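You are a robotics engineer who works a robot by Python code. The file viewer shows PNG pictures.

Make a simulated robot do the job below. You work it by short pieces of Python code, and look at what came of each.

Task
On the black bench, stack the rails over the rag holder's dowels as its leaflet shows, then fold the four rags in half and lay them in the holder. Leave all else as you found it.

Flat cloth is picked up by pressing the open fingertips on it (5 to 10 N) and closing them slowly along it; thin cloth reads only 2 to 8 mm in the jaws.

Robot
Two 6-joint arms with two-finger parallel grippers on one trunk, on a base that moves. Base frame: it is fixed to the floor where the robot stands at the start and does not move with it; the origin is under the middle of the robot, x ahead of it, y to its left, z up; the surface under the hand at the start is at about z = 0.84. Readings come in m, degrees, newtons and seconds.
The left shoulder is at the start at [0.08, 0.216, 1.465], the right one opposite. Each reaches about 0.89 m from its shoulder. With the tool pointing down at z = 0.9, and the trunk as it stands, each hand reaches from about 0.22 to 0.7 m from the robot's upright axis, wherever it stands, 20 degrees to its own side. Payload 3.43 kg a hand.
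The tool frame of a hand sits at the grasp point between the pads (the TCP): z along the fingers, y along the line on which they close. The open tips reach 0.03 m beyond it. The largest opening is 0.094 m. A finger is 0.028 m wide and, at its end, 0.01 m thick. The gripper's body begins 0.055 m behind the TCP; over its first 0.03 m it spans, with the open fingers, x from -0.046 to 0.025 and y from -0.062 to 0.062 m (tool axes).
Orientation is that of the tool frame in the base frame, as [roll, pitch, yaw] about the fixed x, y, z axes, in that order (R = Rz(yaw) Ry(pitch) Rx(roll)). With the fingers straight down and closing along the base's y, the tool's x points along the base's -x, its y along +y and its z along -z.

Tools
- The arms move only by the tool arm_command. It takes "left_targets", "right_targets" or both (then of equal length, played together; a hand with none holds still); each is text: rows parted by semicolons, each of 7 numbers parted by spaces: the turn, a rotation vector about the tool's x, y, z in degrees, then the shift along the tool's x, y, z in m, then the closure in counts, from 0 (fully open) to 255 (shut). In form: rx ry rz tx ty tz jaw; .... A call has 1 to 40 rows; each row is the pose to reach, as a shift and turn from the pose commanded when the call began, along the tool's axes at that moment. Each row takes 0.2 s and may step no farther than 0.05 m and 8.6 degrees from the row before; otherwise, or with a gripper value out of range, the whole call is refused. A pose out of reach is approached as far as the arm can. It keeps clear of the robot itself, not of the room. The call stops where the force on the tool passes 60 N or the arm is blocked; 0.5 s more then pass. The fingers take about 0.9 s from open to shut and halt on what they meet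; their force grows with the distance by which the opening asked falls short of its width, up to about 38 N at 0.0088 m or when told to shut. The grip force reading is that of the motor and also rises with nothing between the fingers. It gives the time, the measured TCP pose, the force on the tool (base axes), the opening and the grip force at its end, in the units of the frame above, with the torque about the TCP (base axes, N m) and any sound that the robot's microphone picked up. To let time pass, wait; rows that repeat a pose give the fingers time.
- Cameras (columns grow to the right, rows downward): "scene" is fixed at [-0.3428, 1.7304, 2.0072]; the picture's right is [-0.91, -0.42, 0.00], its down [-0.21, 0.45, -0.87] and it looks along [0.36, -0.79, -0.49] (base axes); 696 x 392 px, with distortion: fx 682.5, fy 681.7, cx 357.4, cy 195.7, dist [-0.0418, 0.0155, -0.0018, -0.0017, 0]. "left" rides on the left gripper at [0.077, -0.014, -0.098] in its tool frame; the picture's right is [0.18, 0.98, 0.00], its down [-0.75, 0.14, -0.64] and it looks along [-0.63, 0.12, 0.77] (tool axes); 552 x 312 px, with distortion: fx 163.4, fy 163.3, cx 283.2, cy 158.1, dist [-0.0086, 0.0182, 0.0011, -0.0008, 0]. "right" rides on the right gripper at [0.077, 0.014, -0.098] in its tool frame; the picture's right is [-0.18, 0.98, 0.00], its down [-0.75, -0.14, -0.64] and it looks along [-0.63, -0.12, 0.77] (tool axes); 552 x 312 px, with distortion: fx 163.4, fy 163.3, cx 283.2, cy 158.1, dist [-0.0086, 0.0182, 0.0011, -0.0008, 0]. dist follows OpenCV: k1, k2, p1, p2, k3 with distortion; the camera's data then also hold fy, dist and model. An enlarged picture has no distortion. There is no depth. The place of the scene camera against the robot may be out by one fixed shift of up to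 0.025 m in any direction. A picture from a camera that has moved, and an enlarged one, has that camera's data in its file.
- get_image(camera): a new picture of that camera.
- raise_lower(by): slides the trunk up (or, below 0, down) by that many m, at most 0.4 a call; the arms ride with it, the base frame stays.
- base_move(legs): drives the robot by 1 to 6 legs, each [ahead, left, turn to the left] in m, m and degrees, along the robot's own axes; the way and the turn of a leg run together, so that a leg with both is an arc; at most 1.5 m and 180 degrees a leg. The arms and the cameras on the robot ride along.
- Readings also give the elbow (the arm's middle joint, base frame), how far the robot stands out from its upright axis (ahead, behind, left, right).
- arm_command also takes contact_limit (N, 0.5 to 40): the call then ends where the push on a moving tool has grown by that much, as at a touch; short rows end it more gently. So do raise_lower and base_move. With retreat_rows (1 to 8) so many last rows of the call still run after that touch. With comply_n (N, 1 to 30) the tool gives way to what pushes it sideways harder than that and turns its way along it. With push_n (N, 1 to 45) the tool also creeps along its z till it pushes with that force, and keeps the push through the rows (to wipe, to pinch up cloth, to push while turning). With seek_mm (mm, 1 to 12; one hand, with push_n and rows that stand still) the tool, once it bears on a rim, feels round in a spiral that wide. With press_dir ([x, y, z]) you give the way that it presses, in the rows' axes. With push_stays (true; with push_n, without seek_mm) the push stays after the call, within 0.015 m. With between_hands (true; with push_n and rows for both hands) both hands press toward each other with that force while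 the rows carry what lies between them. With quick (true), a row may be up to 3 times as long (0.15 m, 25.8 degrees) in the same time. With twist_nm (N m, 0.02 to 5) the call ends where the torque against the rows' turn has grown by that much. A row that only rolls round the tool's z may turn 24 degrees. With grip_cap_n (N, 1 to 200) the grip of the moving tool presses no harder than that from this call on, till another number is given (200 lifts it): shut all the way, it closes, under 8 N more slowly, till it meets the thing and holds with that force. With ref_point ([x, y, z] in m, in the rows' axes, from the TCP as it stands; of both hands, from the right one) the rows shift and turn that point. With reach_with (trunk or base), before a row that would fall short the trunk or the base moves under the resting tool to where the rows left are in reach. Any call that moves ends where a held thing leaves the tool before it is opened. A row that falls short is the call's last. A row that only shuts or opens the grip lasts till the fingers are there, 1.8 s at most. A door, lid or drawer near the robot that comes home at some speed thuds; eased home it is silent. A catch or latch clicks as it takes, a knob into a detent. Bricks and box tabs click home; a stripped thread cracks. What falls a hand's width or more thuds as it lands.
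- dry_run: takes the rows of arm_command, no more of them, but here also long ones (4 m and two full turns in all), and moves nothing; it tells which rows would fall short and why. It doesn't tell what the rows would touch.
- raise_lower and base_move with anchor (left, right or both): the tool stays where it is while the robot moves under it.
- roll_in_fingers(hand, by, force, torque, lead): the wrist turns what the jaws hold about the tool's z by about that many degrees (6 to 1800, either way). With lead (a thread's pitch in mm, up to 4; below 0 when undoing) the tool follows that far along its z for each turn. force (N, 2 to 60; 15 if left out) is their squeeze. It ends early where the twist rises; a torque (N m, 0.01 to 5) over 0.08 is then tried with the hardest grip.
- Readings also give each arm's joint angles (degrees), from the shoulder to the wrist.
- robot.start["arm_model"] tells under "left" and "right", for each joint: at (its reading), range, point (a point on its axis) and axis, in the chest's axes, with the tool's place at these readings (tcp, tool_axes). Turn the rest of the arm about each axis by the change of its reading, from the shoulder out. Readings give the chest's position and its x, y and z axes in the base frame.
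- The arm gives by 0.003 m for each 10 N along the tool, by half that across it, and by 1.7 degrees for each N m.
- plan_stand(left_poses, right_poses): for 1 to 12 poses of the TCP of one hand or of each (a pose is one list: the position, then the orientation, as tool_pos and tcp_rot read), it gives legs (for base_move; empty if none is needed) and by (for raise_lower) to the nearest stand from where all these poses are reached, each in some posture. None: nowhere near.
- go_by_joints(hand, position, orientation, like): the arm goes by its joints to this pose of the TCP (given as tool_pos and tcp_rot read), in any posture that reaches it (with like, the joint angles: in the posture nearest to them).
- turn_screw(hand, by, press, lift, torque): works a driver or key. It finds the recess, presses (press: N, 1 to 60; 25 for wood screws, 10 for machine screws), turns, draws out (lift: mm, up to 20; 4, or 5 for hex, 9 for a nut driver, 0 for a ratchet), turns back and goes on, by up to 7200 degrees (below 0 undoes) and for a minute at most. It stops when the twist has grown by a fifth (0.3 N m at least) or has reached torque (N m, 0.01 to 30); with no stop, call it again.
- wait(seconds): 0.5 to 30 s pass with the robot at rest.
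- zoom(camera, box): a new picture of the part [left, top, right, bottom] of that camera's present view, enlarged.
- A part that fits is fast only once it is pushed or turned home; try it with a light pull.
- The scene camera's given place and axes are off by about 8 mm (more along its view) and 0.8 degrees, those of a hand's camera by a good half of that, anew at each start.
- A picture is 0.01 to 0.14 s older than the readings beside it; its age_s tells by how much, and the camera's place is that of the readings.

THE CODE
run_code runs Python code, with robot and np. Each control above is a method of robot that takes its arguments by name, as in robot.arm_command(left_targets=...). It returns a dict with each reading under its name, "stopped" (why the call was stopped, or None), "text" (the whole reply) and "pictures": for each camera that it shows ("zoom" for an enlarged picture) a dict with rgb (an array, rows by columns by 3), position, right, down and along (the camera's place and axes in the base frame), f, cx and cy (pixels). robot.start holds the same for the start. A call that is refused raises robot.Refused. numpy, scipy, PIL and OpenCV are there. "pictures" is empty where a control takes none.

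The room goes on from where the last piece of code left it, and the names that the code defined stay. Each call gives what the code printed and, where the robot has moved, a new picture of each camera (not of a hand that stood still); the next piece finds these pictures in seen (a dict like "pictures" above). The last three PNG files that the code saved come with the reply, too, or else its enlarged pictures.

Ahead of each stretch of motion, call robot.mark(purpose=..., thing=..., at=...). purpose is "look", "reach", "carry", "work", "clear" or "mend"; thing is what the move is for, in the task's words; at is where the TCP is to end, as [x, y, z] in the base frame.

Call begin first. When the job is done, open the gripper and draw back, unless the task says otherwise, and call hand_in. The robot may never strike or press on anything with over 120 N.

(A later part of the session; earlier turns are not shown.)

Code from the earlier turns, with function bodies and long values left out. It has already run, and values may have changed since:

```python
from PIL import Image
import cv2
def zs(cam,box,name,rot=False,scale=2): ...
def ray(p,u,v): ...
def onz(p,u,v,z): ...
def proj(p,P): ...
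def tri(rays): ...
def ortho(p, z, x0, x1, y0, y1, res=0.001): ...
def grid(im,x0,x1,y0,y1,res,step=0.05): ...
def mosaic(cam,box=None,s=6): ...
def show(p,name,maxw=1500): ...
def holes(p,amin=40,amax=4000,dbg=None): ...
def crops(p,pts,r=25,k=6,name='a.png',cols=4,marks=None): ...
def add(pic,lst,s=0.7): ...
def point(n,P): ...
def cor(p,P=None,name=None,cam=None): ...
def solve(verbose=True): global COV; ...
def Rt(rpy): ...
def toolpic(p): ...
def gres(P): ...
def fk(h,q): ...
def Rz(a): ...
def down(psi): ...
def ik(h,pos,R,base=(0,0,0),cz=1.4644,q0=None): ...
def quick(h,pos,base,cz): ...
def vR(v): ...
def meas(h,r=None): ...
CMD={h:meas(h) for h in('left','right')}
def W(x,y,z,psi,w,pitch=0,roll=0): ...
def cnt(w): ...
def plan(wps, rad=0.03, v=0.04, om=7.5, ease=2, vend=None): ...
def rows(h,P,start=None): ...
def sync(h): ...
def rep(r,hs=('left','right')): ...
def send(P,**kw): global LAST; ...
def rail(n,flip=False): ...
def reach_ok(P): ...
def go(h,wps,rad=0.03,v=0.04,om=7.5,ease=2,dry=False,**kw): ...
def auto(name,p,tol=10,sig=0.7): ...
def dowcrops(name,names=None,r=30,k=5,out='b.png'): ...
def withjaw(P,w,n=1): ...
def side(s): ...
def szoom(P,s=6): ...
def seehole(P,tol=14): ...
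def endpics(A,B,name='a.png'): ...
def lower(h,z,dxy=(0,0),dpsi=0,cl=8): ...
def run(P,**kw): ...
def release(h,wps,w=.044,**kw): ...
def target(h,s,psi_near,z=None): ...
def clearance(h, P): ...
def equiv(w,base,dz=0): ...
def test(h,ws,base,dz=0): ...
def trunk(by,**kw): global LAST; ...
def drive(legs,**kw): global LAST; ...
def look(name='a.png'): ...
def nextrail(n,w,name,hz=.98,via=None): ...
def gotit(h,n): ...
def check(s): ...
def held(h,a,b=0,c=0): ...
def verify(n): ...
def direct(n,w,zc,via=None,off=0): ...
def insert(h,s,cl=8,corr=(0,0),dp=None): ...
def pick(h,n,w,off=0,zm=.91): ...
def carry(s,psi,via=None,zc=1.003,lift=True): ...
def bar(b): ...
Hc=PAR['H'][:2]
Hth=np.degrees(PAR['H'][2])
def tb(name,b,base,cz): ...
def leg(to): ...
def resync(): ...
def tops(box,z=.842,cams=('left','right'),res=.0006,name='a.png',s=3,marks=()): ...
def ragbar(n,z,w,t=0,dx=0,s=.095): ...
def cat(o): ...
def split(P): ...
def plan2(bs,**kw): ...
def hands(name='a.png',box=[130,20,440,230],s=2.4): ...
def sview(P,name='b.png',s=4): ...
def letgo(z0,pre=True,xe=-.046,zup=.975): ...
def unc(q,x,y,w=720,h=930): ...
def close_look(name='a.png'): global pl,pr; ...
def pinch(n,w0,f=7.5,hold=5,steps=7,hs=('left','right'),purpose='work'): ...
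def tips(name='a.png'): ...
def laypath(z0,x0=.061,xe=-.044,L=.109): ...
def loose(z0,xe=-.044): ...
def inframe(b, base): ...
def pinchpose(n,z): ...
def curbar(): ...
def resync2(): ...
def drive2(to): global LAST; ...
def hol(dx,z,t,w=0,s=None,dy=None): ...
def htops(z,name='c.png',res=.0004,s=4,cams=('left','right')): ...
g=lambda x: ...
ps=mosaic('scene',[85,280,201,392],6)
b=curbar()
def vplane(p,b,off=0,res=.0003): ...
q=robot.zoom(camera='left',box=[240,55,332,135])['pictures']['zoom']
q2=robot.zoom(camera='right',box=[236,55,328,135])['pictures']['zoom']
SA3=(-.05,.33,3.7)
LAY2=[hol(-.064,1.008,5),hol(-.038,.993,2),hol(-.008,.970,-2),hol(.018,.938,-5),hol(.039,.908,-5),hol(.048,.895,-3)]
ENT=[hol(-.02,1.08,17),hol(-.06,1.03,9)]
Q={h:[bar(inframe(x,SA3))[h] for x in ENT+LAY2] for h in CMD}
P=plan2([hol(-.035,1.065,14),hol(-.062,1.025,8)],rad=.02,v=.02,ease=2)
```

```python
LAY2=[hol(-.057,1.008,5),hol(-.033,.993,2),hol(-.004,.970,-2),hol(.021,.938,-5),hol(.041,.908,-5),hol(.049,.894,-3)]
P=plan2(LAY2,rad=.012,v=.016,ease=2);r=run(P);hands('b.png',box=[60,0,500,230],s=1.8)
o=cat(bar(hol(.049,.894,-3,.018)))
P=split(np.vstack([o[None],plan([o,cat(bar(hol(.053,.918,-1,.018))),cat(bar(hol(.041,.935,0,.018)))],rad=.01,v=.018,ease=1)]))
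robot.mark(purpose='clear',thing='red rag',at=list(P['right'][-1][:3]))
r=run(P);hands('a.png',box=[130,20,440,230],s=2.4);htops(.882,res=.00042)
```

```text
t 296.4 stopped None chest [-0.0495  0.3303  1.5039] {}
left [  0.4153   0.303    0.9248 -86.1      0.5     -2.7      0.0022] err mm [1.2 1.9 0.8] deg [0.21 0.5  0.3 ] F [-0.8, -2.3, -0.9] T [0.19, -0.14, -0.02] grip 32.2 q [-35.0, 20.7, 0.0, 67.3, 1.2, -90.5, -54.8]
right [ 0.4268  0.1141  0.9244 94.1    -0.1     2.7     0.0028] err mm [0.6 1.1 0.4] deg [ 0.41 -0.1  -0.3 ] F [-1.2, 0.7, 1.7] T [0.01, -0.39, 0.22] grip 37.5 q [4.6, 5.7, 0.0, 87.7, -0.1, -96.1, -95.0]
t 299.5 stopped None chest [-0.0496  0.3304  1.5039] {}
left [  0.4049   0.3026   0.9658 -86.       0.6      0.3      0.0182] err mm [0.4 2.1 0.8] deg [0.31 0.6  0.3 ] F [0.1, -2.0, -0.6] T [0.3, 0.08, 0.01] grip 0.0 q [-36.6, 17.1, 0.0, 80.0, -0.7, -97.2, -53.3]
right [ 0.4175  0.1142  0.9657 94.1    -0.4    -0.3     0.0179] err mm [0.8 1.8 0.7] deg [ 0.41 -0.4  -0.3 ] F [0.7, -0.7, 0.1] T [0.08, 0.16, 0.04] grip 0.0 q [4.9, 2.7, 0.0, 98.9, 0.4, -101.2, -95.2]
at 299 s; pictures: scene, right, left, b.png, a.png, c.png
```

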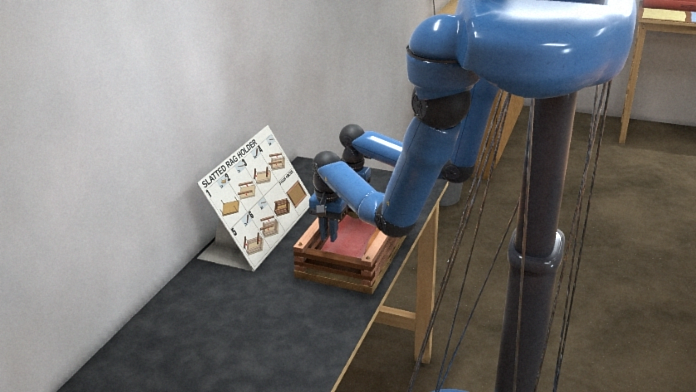

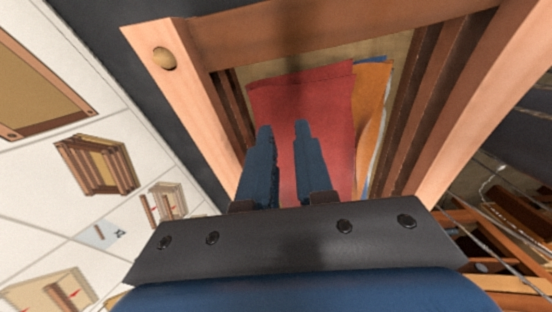

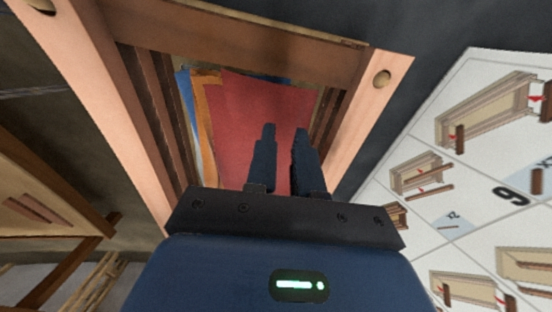

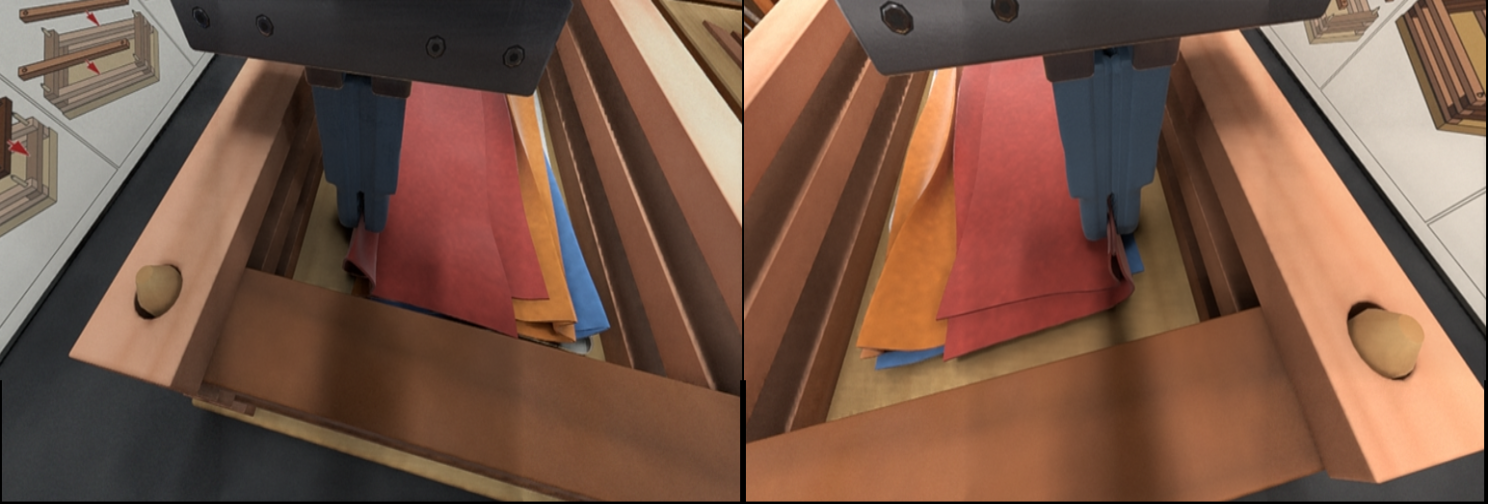

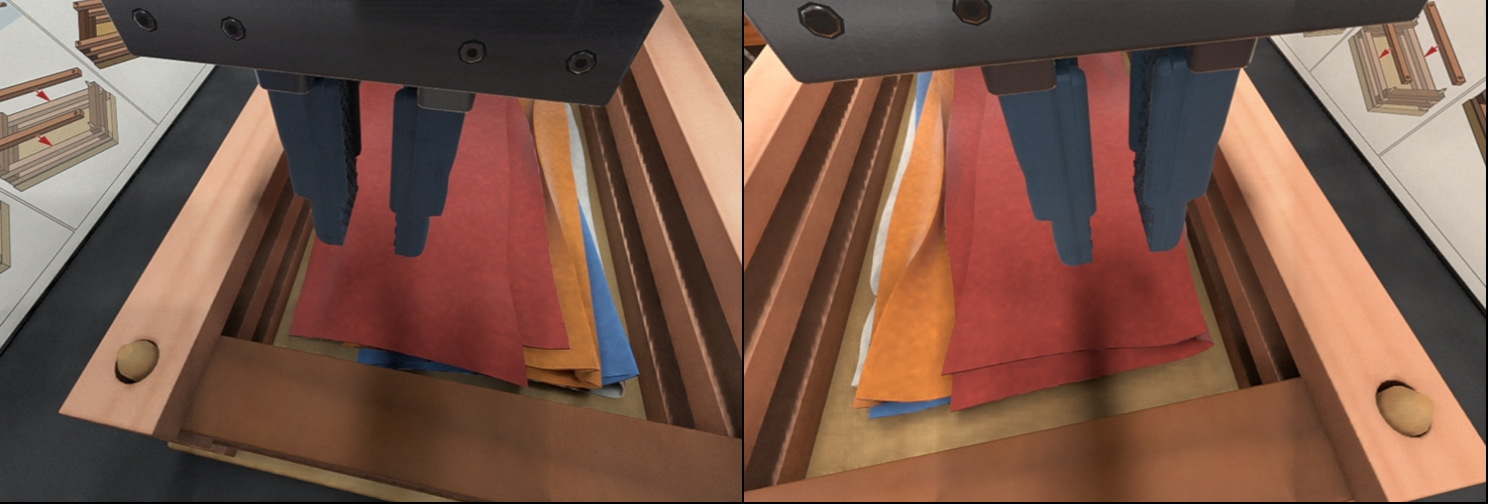

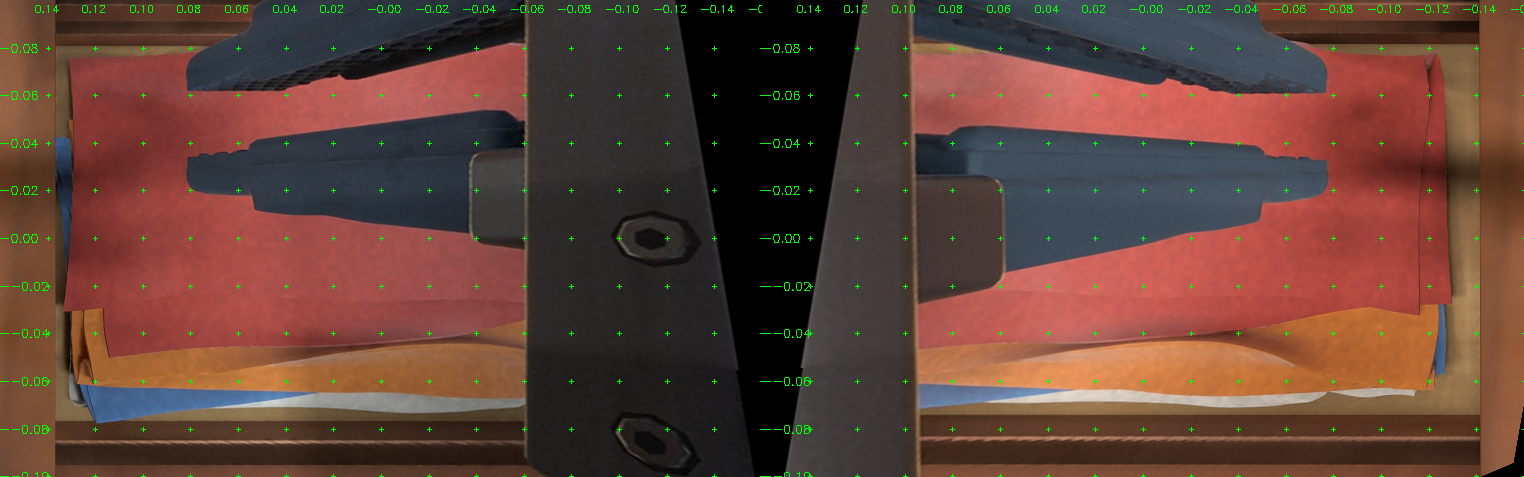

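```python
def lh(dx,dy,z,w=0):
    p=Hc+(Rz(Hth)@[dx,dy,0])[:2];return W(p[0],p[1],z+.03,Hth-90,w)
e=meas('left')-CMD['left'];CMD['left'][:3]+=e[:3]
t=lh(-.008,.100,.886);a=lh(0,.098,.915)
robot.mark(purpose='mend',thing='red rag',at=list(t[:3]))
r=run({'left':plan([CMD['left'],a,t],rad=.02,v=.02,ease=1)})
f0=r['left_wrist_force'][2]
r=send({'left':np.array([CMD['left']]*6)},push_n=2.5)
print(f0,[l for l in r['text'].split('\n') if 'mean' in l])
hands('a.png',box=[130,20,440,230],s=2.4)
```

```text
t 300.9 stopped None chest [-0.0495  0.3304  1.5039] {}
left [  0.356    0.3017   0.9153 -86.       0.6      0.3      0.    ] err mm [ 0.7 -0.4 -0.7] deg [0.31 0.6  0.3 ] F [-1.7, -2.7, -0.6] T [0.44, -0.17, 0.17] grip 26.9 q [-40.3, 10.7, 0.0, 79.7, -0.7, -90.7, -49.4]
t 302.4 stopped None chest [-0.0497  0.3304  1.5039] {}
left [  0.3559   0.3021   0.9086 -86.       0.6      0.3      0.    ] err mm [ 0.6  0.  -7.4] deg [0.31 0.6  0.3 ] F [-1.6, -0.2, -2.0] T [0.01, -0.26, 0.17] grip 27.2 q [-40.2, 10.8, 0.0, 78.4, -0.7, -89.4, -49.5]
-0.6 ['left_mean force: [-2.01, -1.51, -1.16]', 'right_mean force: [0.09, -0.41, -0.49]']
at 302 s; pictures: scene, left, a.png
```

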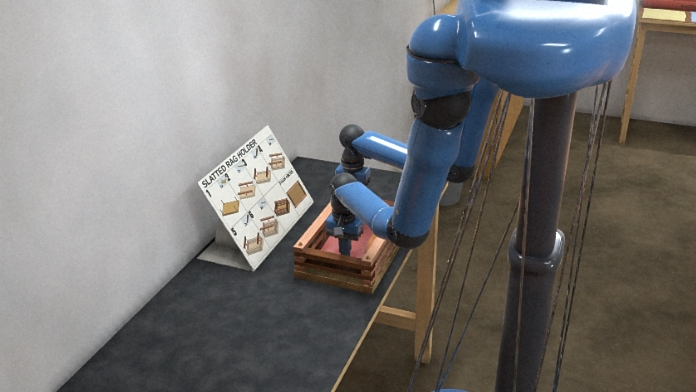

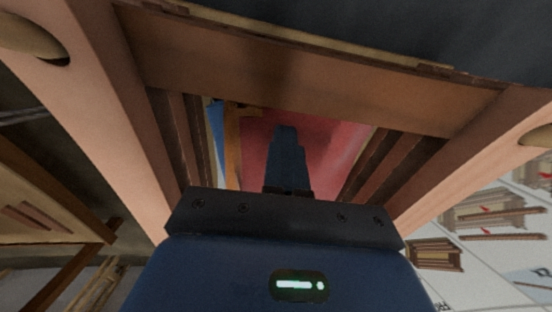

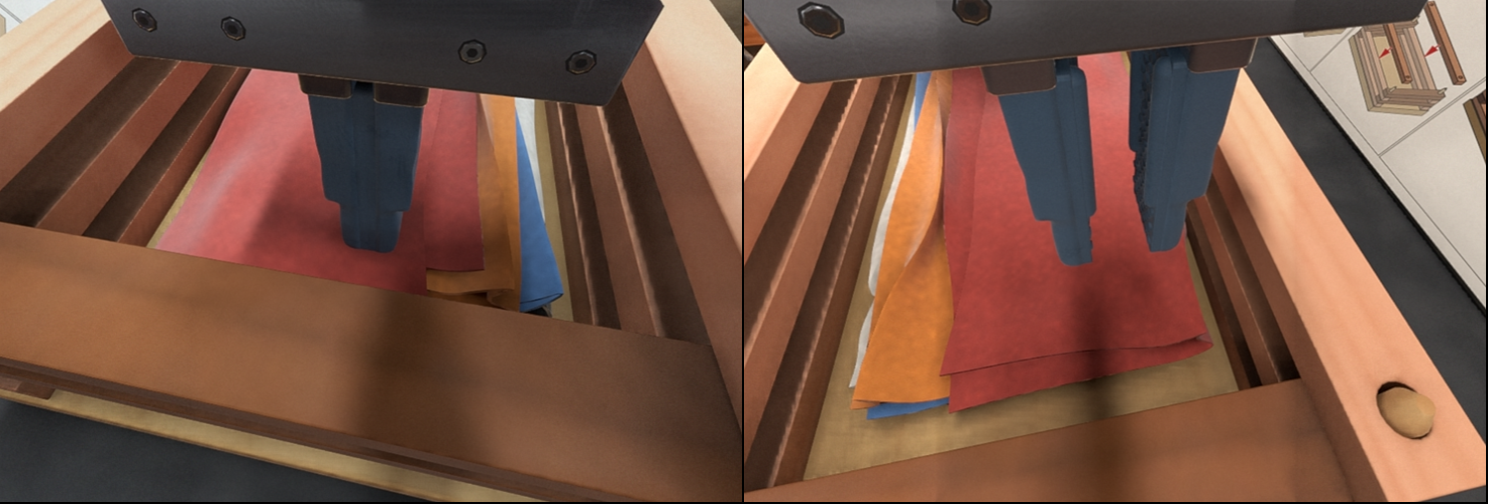

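```python
print(CMD); print(meas('left'), meas('right'))
htops(.882,'ht.png')
tips()
```

```text
{'left': array([  0.3553,   0.3021,   0.916 , -86.3088,   0.    ,   0.    ,   0.    ]), 'right': array([ 0.4167,  0.1124,  0.965 , 93.6912,  0.    , -0.    ,  0.018 ])}
[  0.3559   0.3021   0.9086 -86.       0.6      0.3      0.    ] [ 0.4172  0.1138  0.9655 94.1    -0.4    -0.3     0.0179]
at 302 s; pictures: ht.png, a.png
```

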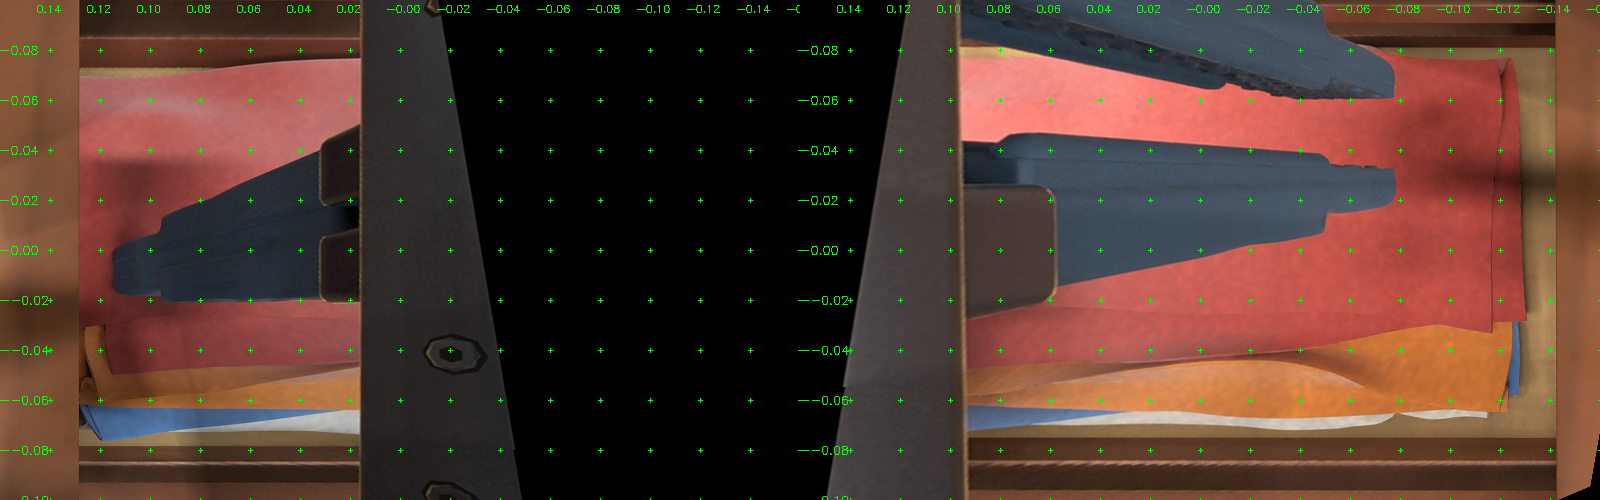

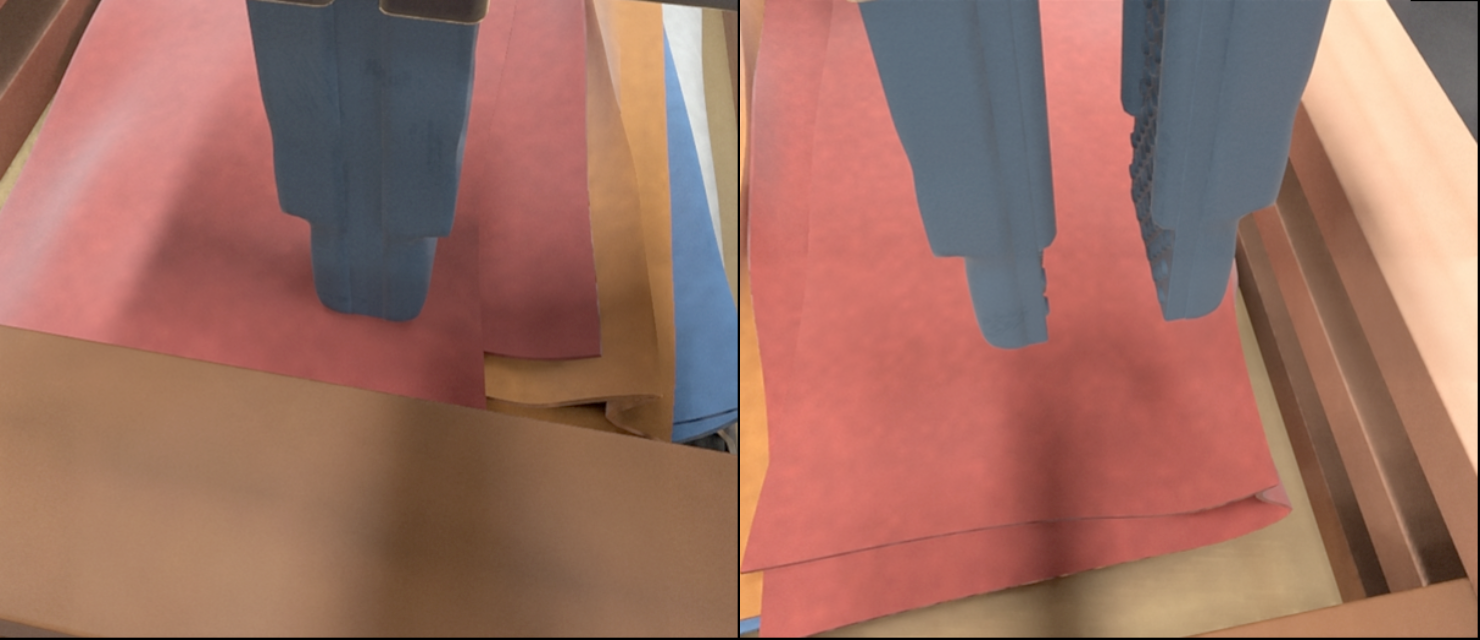

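```python
CMD['left'][2]=0.9086
e=lh(-.018,.094,.878)
robot.mark(purpose='mend',thing='red rag',at=[float(v) for v in lh(-.028,.088,.878)[:3]])
r=run({'left':plan([CMD['left'],e],v=.005,ease=1)})
print(r['text'][:900]); print(meas('left'))
htops(.880,'ht.png'); tips()
```

```text
t 303.5 stopped None chest [-0.0497  0.3304  1.5039] {}
left [  0.3459   0.2956   0.9076 -86.       0.6      0.3      0.    ] err mm [ 0.2  0.1 -0.4] deg [0.31 0.6  0.3 ] F [0.4, -1.2, -1.4] T [0.33, 0.18, 0.01] grip 27.6 q [-41.8, 10.2, 0.0, 79.1, -0.7, -89.4, -47.9]
time: 303.5
left_tool_pos: [0.3459, 0.2956, 0.9076]
left_tcp_rot: [179.7, -0.6, 94.0]
left_wrist_force: [0.4, -1.2, -1.4]
left_torque: [0.33, 0.18, 0.01]
left_grip_width: 0.0
left_finger_force: 27.6
left_joint angles: [-41.8, 10.2, 0.0, 79.1, -0.7, -89.4, -47.9]
left_elbow: [0.095, 0.489, 1.154]
right_tool_pos: [0.4173, 0.1138, 0.9655]
right_tcp_rot: [-179.7, 0.4, -85.9]
right_wrist_force: [0.2, -0.1, -0.6]
right_torque: [-0.01, 0.11, 0.05]
right_grip_width: 0.0179
right_finger_force: 0.0
right_joint angles: [4.9, 2.6, 0.0, 98.9, 0.4, -101.2, -95.3]
right_elbow: [0.098, 0.119, 1.144]
left joints allow a turn about the tool's z of: [120.0, -220.0]
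trunk travel left (down, up): [-0.835, 0.005]
robot x, y, heading: [-0.0522, 0.3281, 3.5]
stands out: [0.5, 0.34, 0.33, 0.35]
chest position: [-0.0497, 0.3304, 1.5039]
chest axes: [[0.9979, 0.0645, -0.0001], [-0.0645, 0.9979, 0.0], [0.0001, 0.0,
[  0.3459   0.2956   0.9076 -86.       0.6      0.3      0.    ]
at 303 s; pictures: scene, left, ht.png, a.png
```

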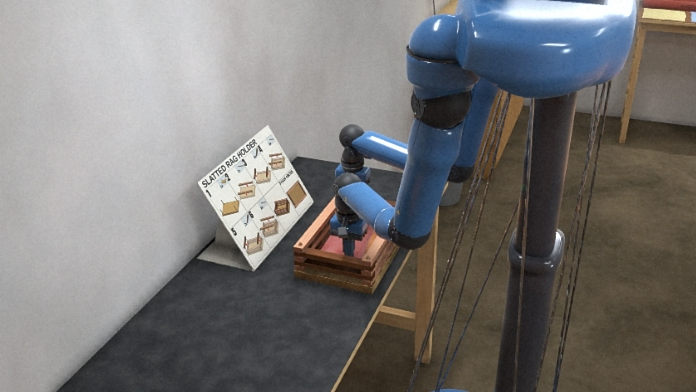

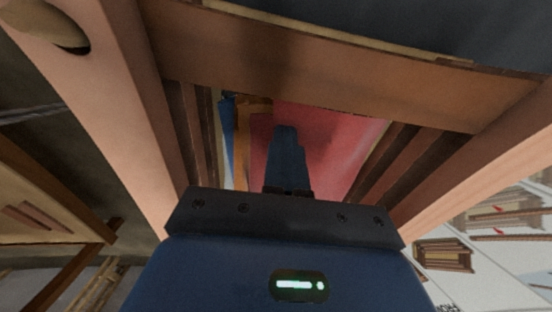

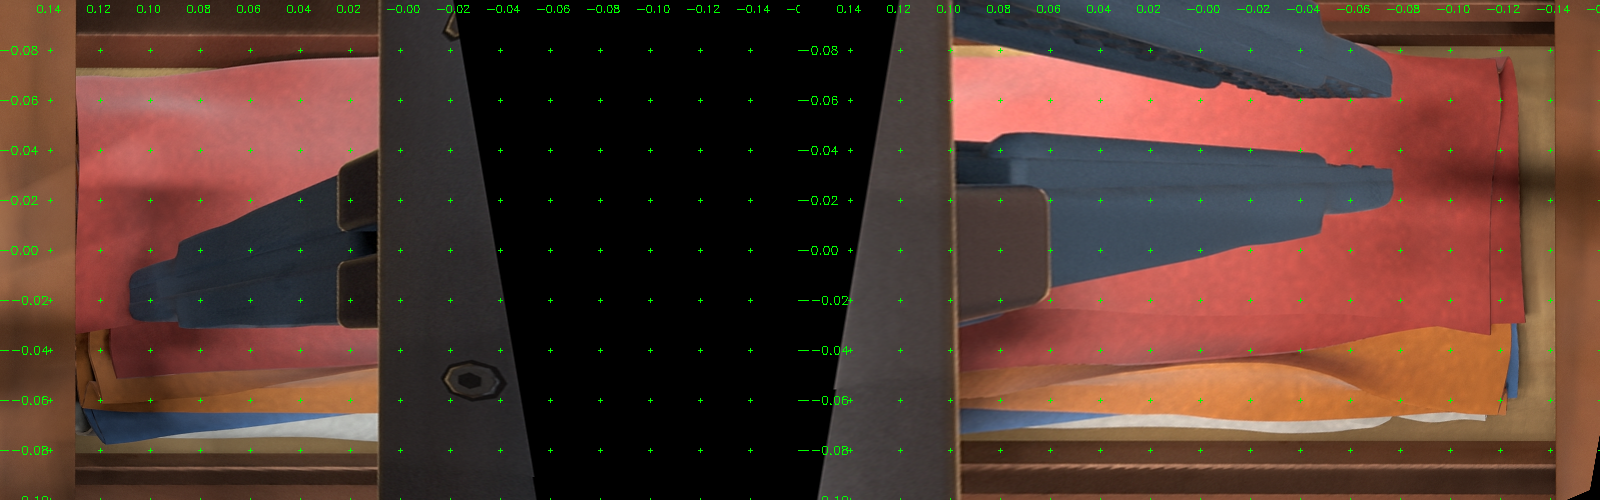

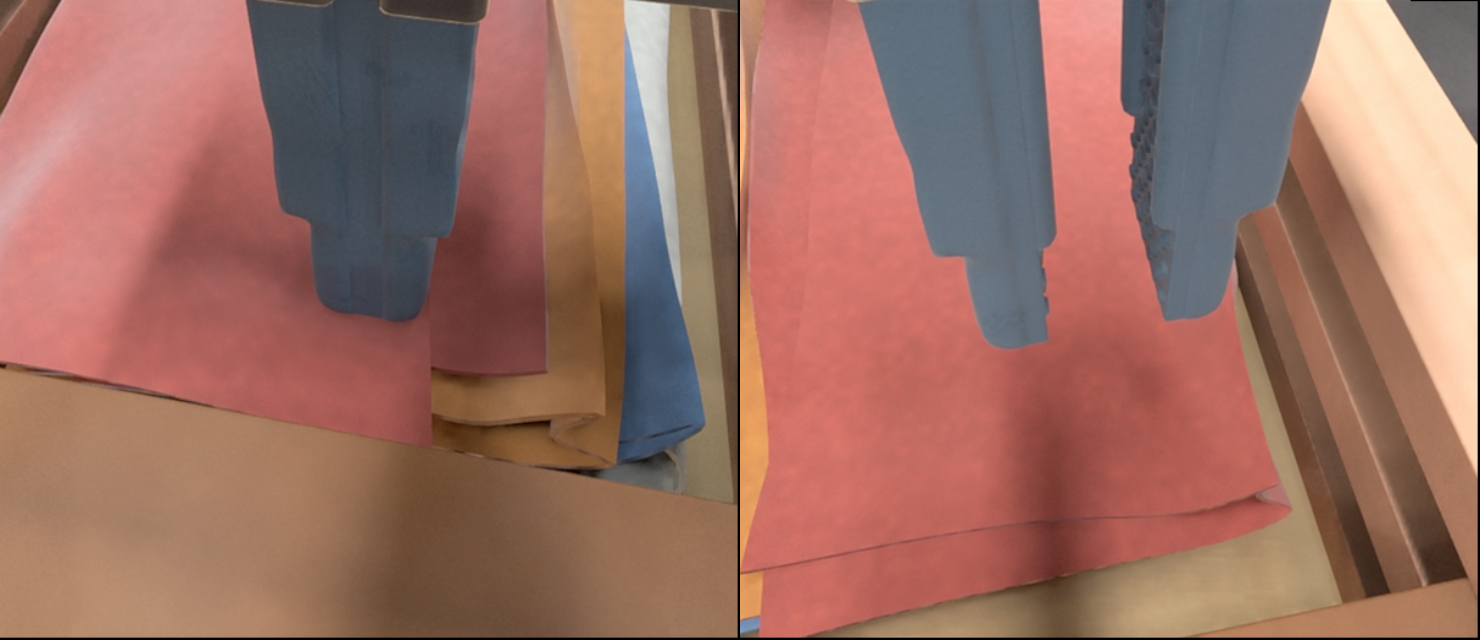

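```python
pA=cor(mosaic('left',[210,60,362,190],4))
r=run({'left':plan([CMD['left'],lh(-.018,.094,.875)],v=.002,ease=1)})
print(meas('left'))
tips()
```

```text
t 304.2 stopped None chest [-0.0497  0.3304  1.5039] {}
left [  0.3461   0.2956   0.9054 -86.       0.6      0.3      0.    ] err mm [0.4 0.1 0.4] deg [0.31 0.6  0.3 ] F [0.7, -1.3, -0.9] T [0.31, 0.11, 0.16] grip 27.5 q [-41.7, 10.3, 0.0, 78.6, -0.7, -89.0, -47.9]
[  0.3461   0.2956   0.9054 -86.       0.6      0.3      0.    ]
at 304 s; pictures: scene, a.png
```

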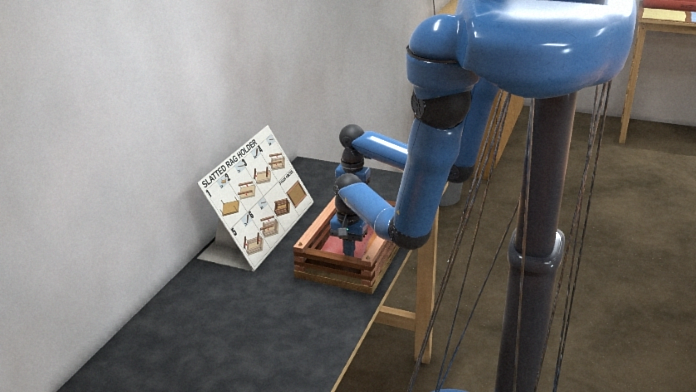

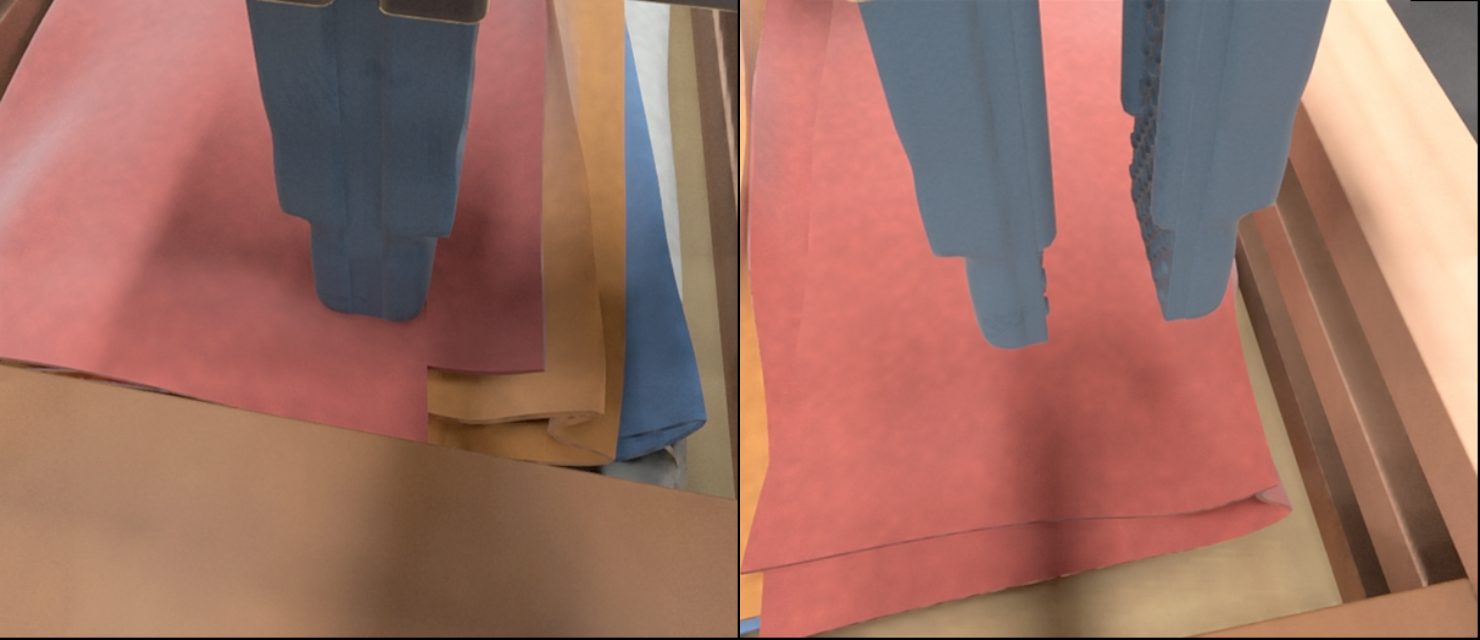

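```python
r=run({'left':plan([CMD['left'],lh(-.018,.094,.8725)],v=.002,ease=1)})
print(meas('left'))
tips()
```

```text
t 305.1 stopped None chest [-0.05    0.3305  1.5039] {}
left [  0.3462   0.2957   0.9035 -86.       0.7      0.3      0.    ] err mm [0.5 0.2 1. ] deg [0.31 0.7  0.3 ] F [0.4, -1.3, 2.5] T [0.32, 0.04, 0.1] grip 27.3 q [-41.7, 10.4, 0.0, 78.1, -0.7, -88.7, -47.9]
[  0.3462   0.2957   0.9035 -86.       0.7      0.3      0.    ]
at 305 s; pictures: scene, a.png
```

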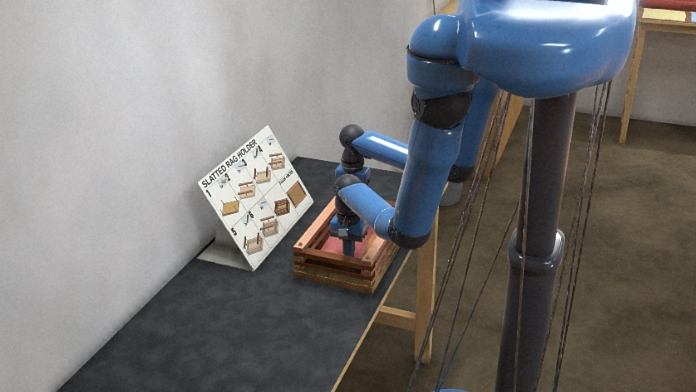

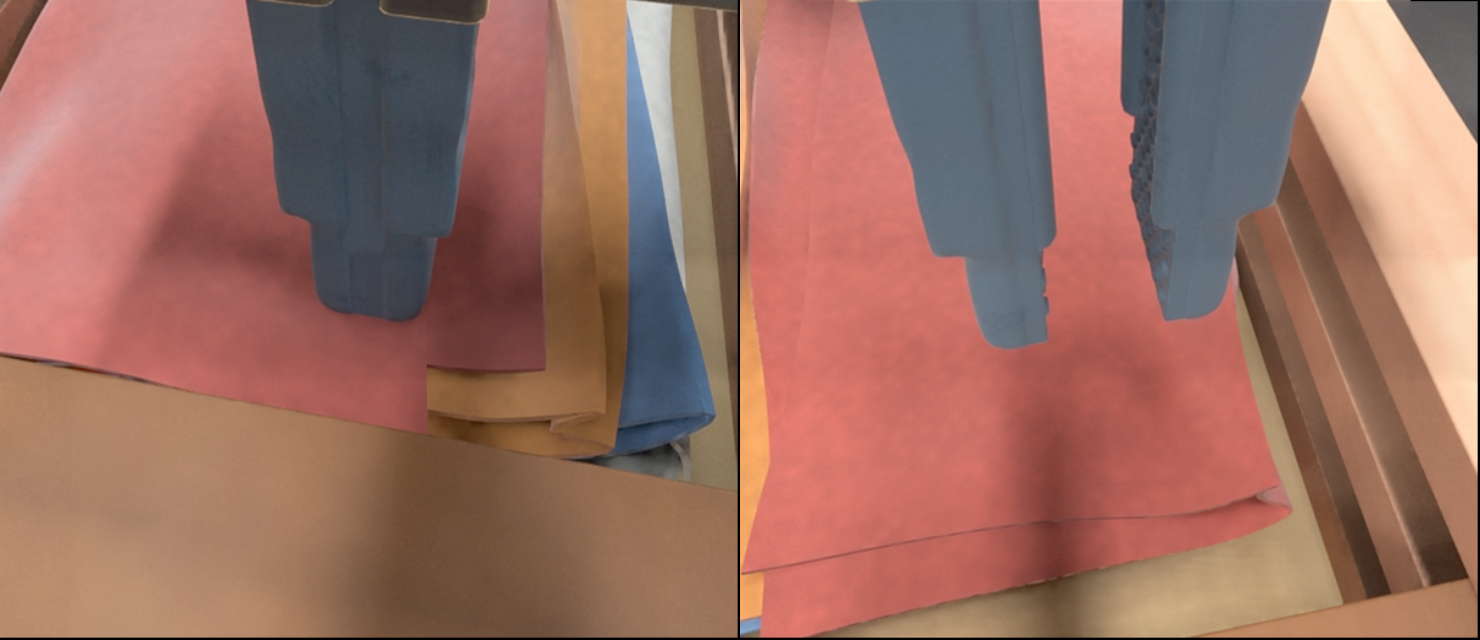

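```python
htops(.875,'ht0.png',cams=('left',))
robot.mark(purpose='mend',thing='red rag',at=[float(v) for v in lh(-.036,.083,.873)[:3]])
r=run({'left':plan([CMD['left'],lh(-.026,.089,.873)],v=.004,ease=1)})
print(meas('left'))
htops(.875,'ht1.png',cams=('left',))
Image.fromarray(np.hstack([np.array(Image.open('ht0.png')),np.array(Image.open('ht1.png'))])).save('ht.png')
tips()
```

```text
t 306.0 stopped None chest [-0.0498  0.3305  1.5039] {}
left [  0.3389   0.2896   0.9037 -86.       0.7      0.4      0.    ] err mm [ 0.8 -0.4  0.7] deg [0.31 0.7  0.4 ] F [-0.2, 0.3, -2.2] T [0.23, -0.15, 0.05] grip 27.0 q [-43.1, 10.0, 0.0, 78.6, -0.8, -88.8, -46.6]
[  0.3389   0.2896   0.9037 -86.       0.7      0.4      0.    ]
at 306 s; pictures: scene, left, ht1.png, ht.png, a.png
```

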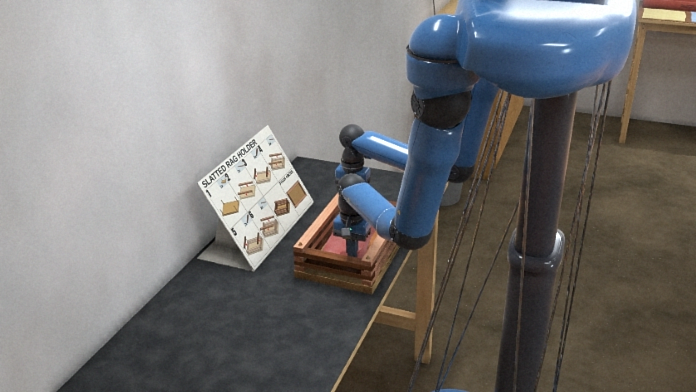

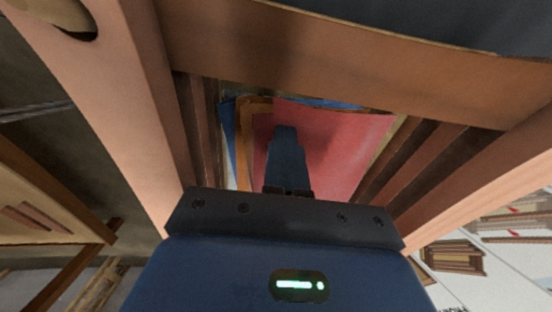

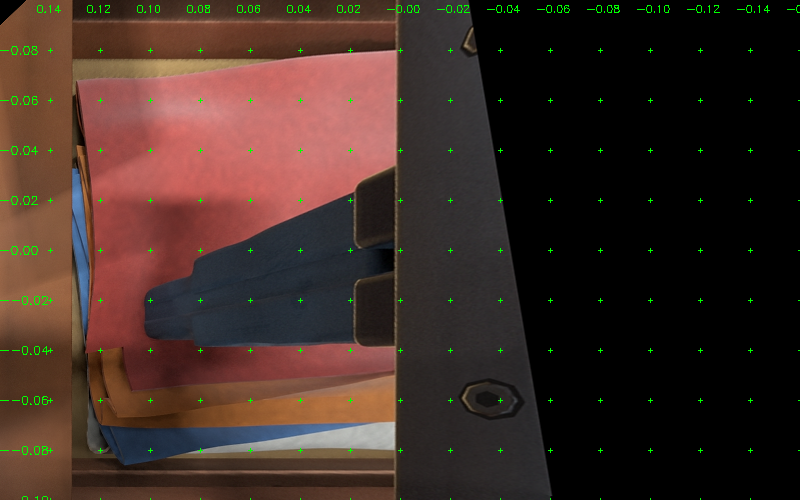

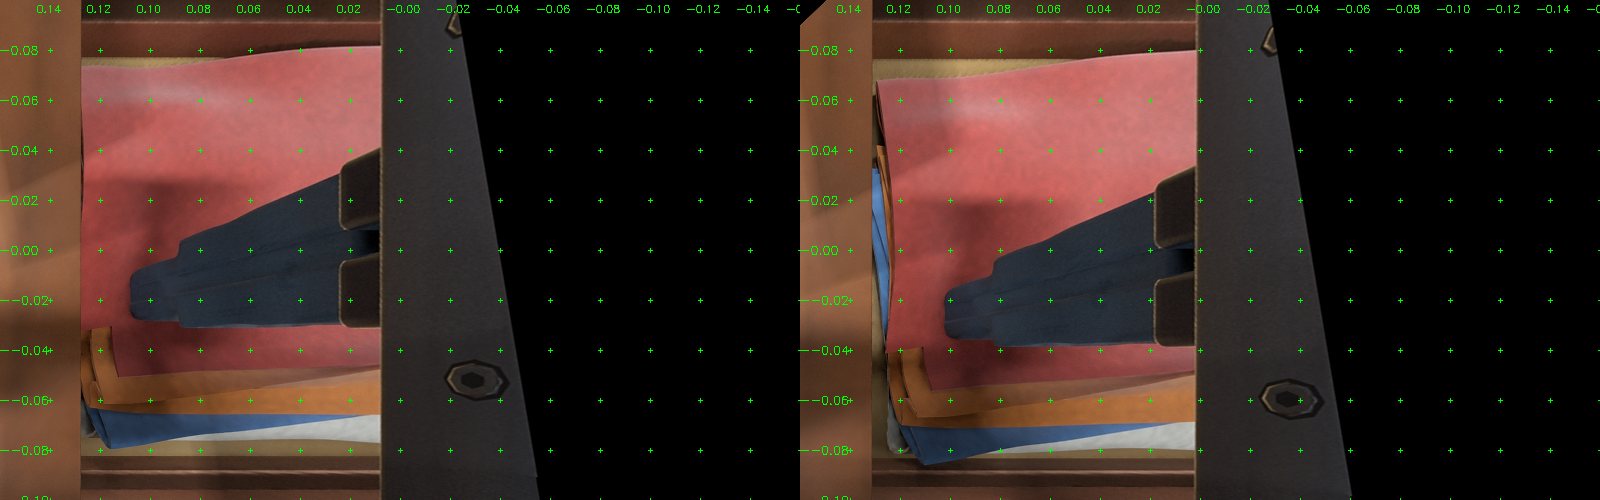

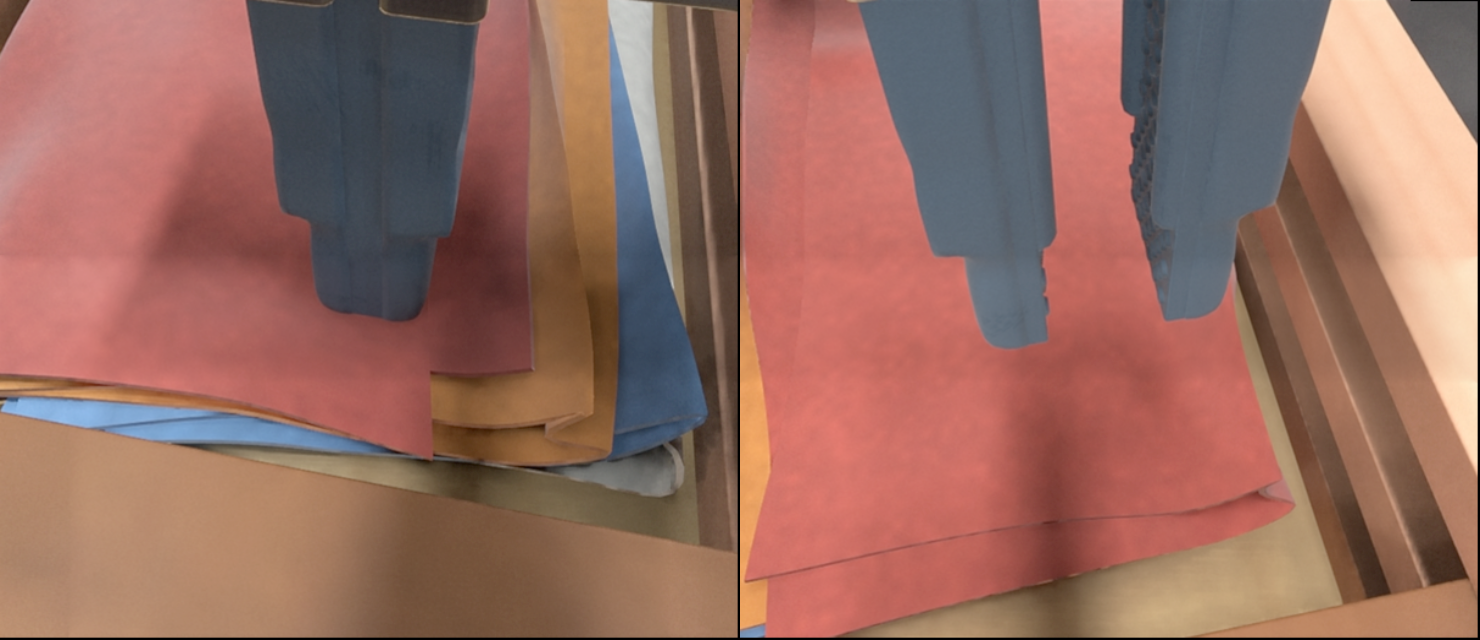

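```python
L0=CMD['left'].copy();R0=CMD['right'].copy()
def mk(Lend,Rend):
    L1=L0.copy();L1[2]=1.005
    R1=R0.copy();R1[2]=1.02
    return plan([np.r_[L0,R0],np.r_[L1,R1],np.r_[Lend,Rend]],rad=.02,v=.035)
for Lend,Rend in [(W(.31,.42,1.075,-70,.06,0,0),W(.35,.04,1.06,80,.06,0,0)),
                  (W(.33,.42,1.08,-70,.06,-12,0),W(.35,.04,1.08,80,.06,12,0)),
                  (W(.33,.42,1.08,-70,.06,12,0),W(.35,.04,1.08,80,.06,-12,0))]:
    P=mk(Lend,Rend)
    print(len(P),vR(Lend)[:,2].round(2),vR(Rend)[:,2].round(2))
    print(robot.dry_run(left_targets=rows('left',P[:,:7]),right_targets=rows('right',P[:,7:]))['text'])
```

```text
10 [ 0.  0. -1.] [ 0.  0. -1.]
left hand would fall short: row 7, 8, 9, 10 (row 7: joint 5 at its end (1 is at the shoulder); short by 0.007 m and 1.0 degrees; no clear posture reaches the last pose from here; it does with the base -0.141 m ahead and 0.141 to the left; it does with the tool turned by [5.0, -14.0, 0.0] degrees about the base axes; with reach_with the robot looks for a place from which the rows are in reach)
right hand would fall short: row 7, 8, 9, 10 (row 7: joint 5 at its end (1 is at the shoulder); short by 0.008 m and 1.0 degrees; no clear posture reaches the last pose from here; it does with the base -0.141 m ahead and 0.141 to the left; it does with the tool turned by [-3.0, -15.0, 0.0] degrees about the base axes; with reach_with the robot looks for a place from which the rows are in reach)
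10 [ 0.07 -0.2  -0.98] [-0.04 -0.2  -0.98]
right hand would fall short: row 7, 8, 9, 10 (row 7: joint 5 at its end (1 is at the shoulder); short by 0.023 m and 4.0 degrees; no clear posture reaches the last pose from here; it does with the base 0.141 m ahead and 0.141 to the left; it does with the tool turned by [-2.0, -14.0, 3.0] degrees about the base axes; with reach_with the robot looks for a place from which the rows are in reach)
10 [-0.07  0.2  -0.98] [ 0.04  0.2  -0.98]
left hand would fall short: row 7, 8, 9, 10 (row 7: joint 5 at its end (1 is at the shoulder); short by 0.032 m and 4.0 degrees; no clear posture reaches the last pose from here; it does with the base -0.141 m ahead and 0.141 to the left; it does with the tool turned by [10.0, -27.0, -6.0] degrees about the base axes; with reach_with the robot looks for a place from which the rows are in reach)
right hand would fall short: row 6, 7, 8, 9, 10 (row 6: joint 5 at its end (1 is at the shoulder); short by 0.005 m and 1.0 degrees; no clear posture reaches the last pose from here; it does with the base -0.141 m ahead and 0.141 to the left; it does with the tool turned by [-2.0, -14.0, -3.0] degrees about the base axes; with reach_with the robot looks for a place from which the rows are in reach)
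at 306 s; pictures: scene
```

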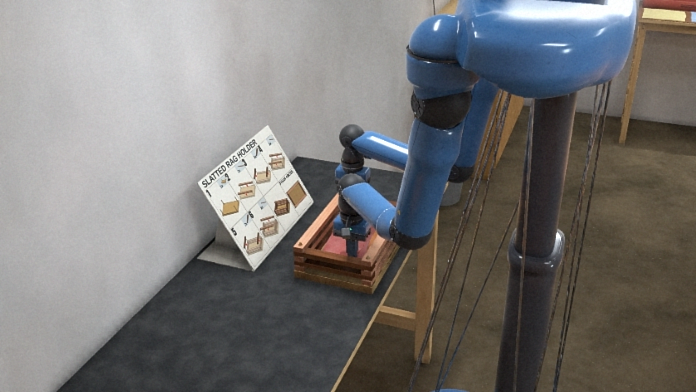

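```python
print(vR(W(0,0,0,-80,0,0,20))[:,2].round(2),vR(W(0,0,0,90,0,0,20))[:,2].round(2))
sl=np.sign(vR(W(0,0,0,-80,0,0,20))[0,2]);sr=np.sign(vR(W(0,0,0,90,0,0,20))[0,2])
Lend=W(.33,.42,1.085,-80,.06,0,sl*24);Rend=W(.37,.03,1.085,90,.06,0,sr*22)
P=mk(Lend,Rend)
print(len(P),vR(Lend)[:,2].round(2),vR(Rend)[:,2].round(2))
print(P.round(3))
print(robot.dry_run(left_targets=rows('left',P[:,:7]),right_targets=rows('right',P[:,7:]))['text'])
```

```text
[ 0.34  0.06 -0.94] [-0.34  0.   -0.94]
10 [ 0.4   0.07 -0.91] [ 0.37 -0.   -0.93]
[[  0.338   0.29    0.913 -86.309   0.      0.      0.      0.417   0.112   0.971  93.691   0.      0.      0.018]
 [  0.338   0.29    0.934 -86.309   0.      0.      0.      0.417   0.112   0.982  93.691   0.      0.      0.018]
 [  0.338   0.29    0.966 -86.309   0.      0.      0.      0.417   0.112   0.999  93.691   0.      0.      0.018]
 [  0.338   0.292   0.997 -86.218   0.      0.344   0.001   0.416   0.111   1.016  93.638   0.     -0.316   0.019]
 [  0.337   0.313   1.019 -85.19    0.      4.258   0.011   0.408   0.098   1.032  93.036   0.     -3.903   0.025]
 [  0.335   0.34    1.036 -83.892   0.      9.194   0.023   0.399   0.081   1.045  92.277   0.     -8.427   0.034]
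 [  0.333   0.367   1.052 -82.595   0.     14.129   0.035   0.389   0.064   1.058  91.518   0.    -12.952   0.043]
 [  0.332   0.393   1.069 -81.297   0.     19.065   0.048   0.38    0.047   1.072  90.759   0.    -17.476   0.051]
 [  0.331   0.411   1.08  -80.432   0.     22.355   0.056   0.373   0.036   1.081  90.253   0.    -20.492   0.057]
 [  0.33    0.42    1.085 -80.      0.     24.      0.06    0.37    0.03    1.085  90.      0.    -22.      0.06 ]]
every row is in reach
at 306 s; pictures: scene
```

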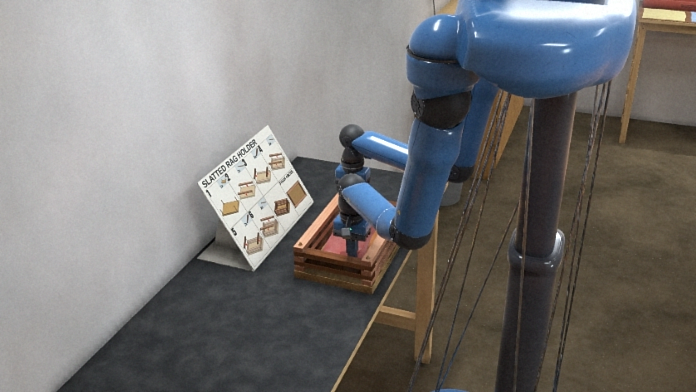

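```python
Lend[6]=.094;Rend[6]=.094
P=mk(Lend,Rend)
robot.mark(purpose='clear',thing='rag holder',at=[float(v) for v in Lend[:3]])
r=run({'left':P[:,:7],'right':P[:,7:]})
htops(.878,'ht.png')
sview([.37,.2,.9],'b.png',5)
hands('a.png')
```

```text
t 308.5 stopped None chest [-0.0496  0.3304  1.5039] {}
left [  0.329    0.4185   1.0859 -79.9      0.3     24.1      0.0935] err mm [-1.  -1.5  0.9] deg [0.1 0.3 0.1] F [0.5, 2.1, -2.6] T [-0.22, -0.15, -0.16] grip 0.0 q [-36.4, -8.5, 0.0, 129.7, -16.8, -102.7, -53.7]
right [  0.3702   0.0308   1.0849  90.5     -0.2    -22.1      0.0938] err mm [ 0.2  0.8 -0.1] deg [ 0.5 -0.2 -0.1] F [1.2, 2.3, 0.0] T [-0.26, 0.26, -0.16] grip 0.1 q [23.8, -9.8, 0.0, 131.3, 8.0, -100.6, -107.6]
at 308 s; pictures: scene, right, left, ht.png, b.png, a.png
```

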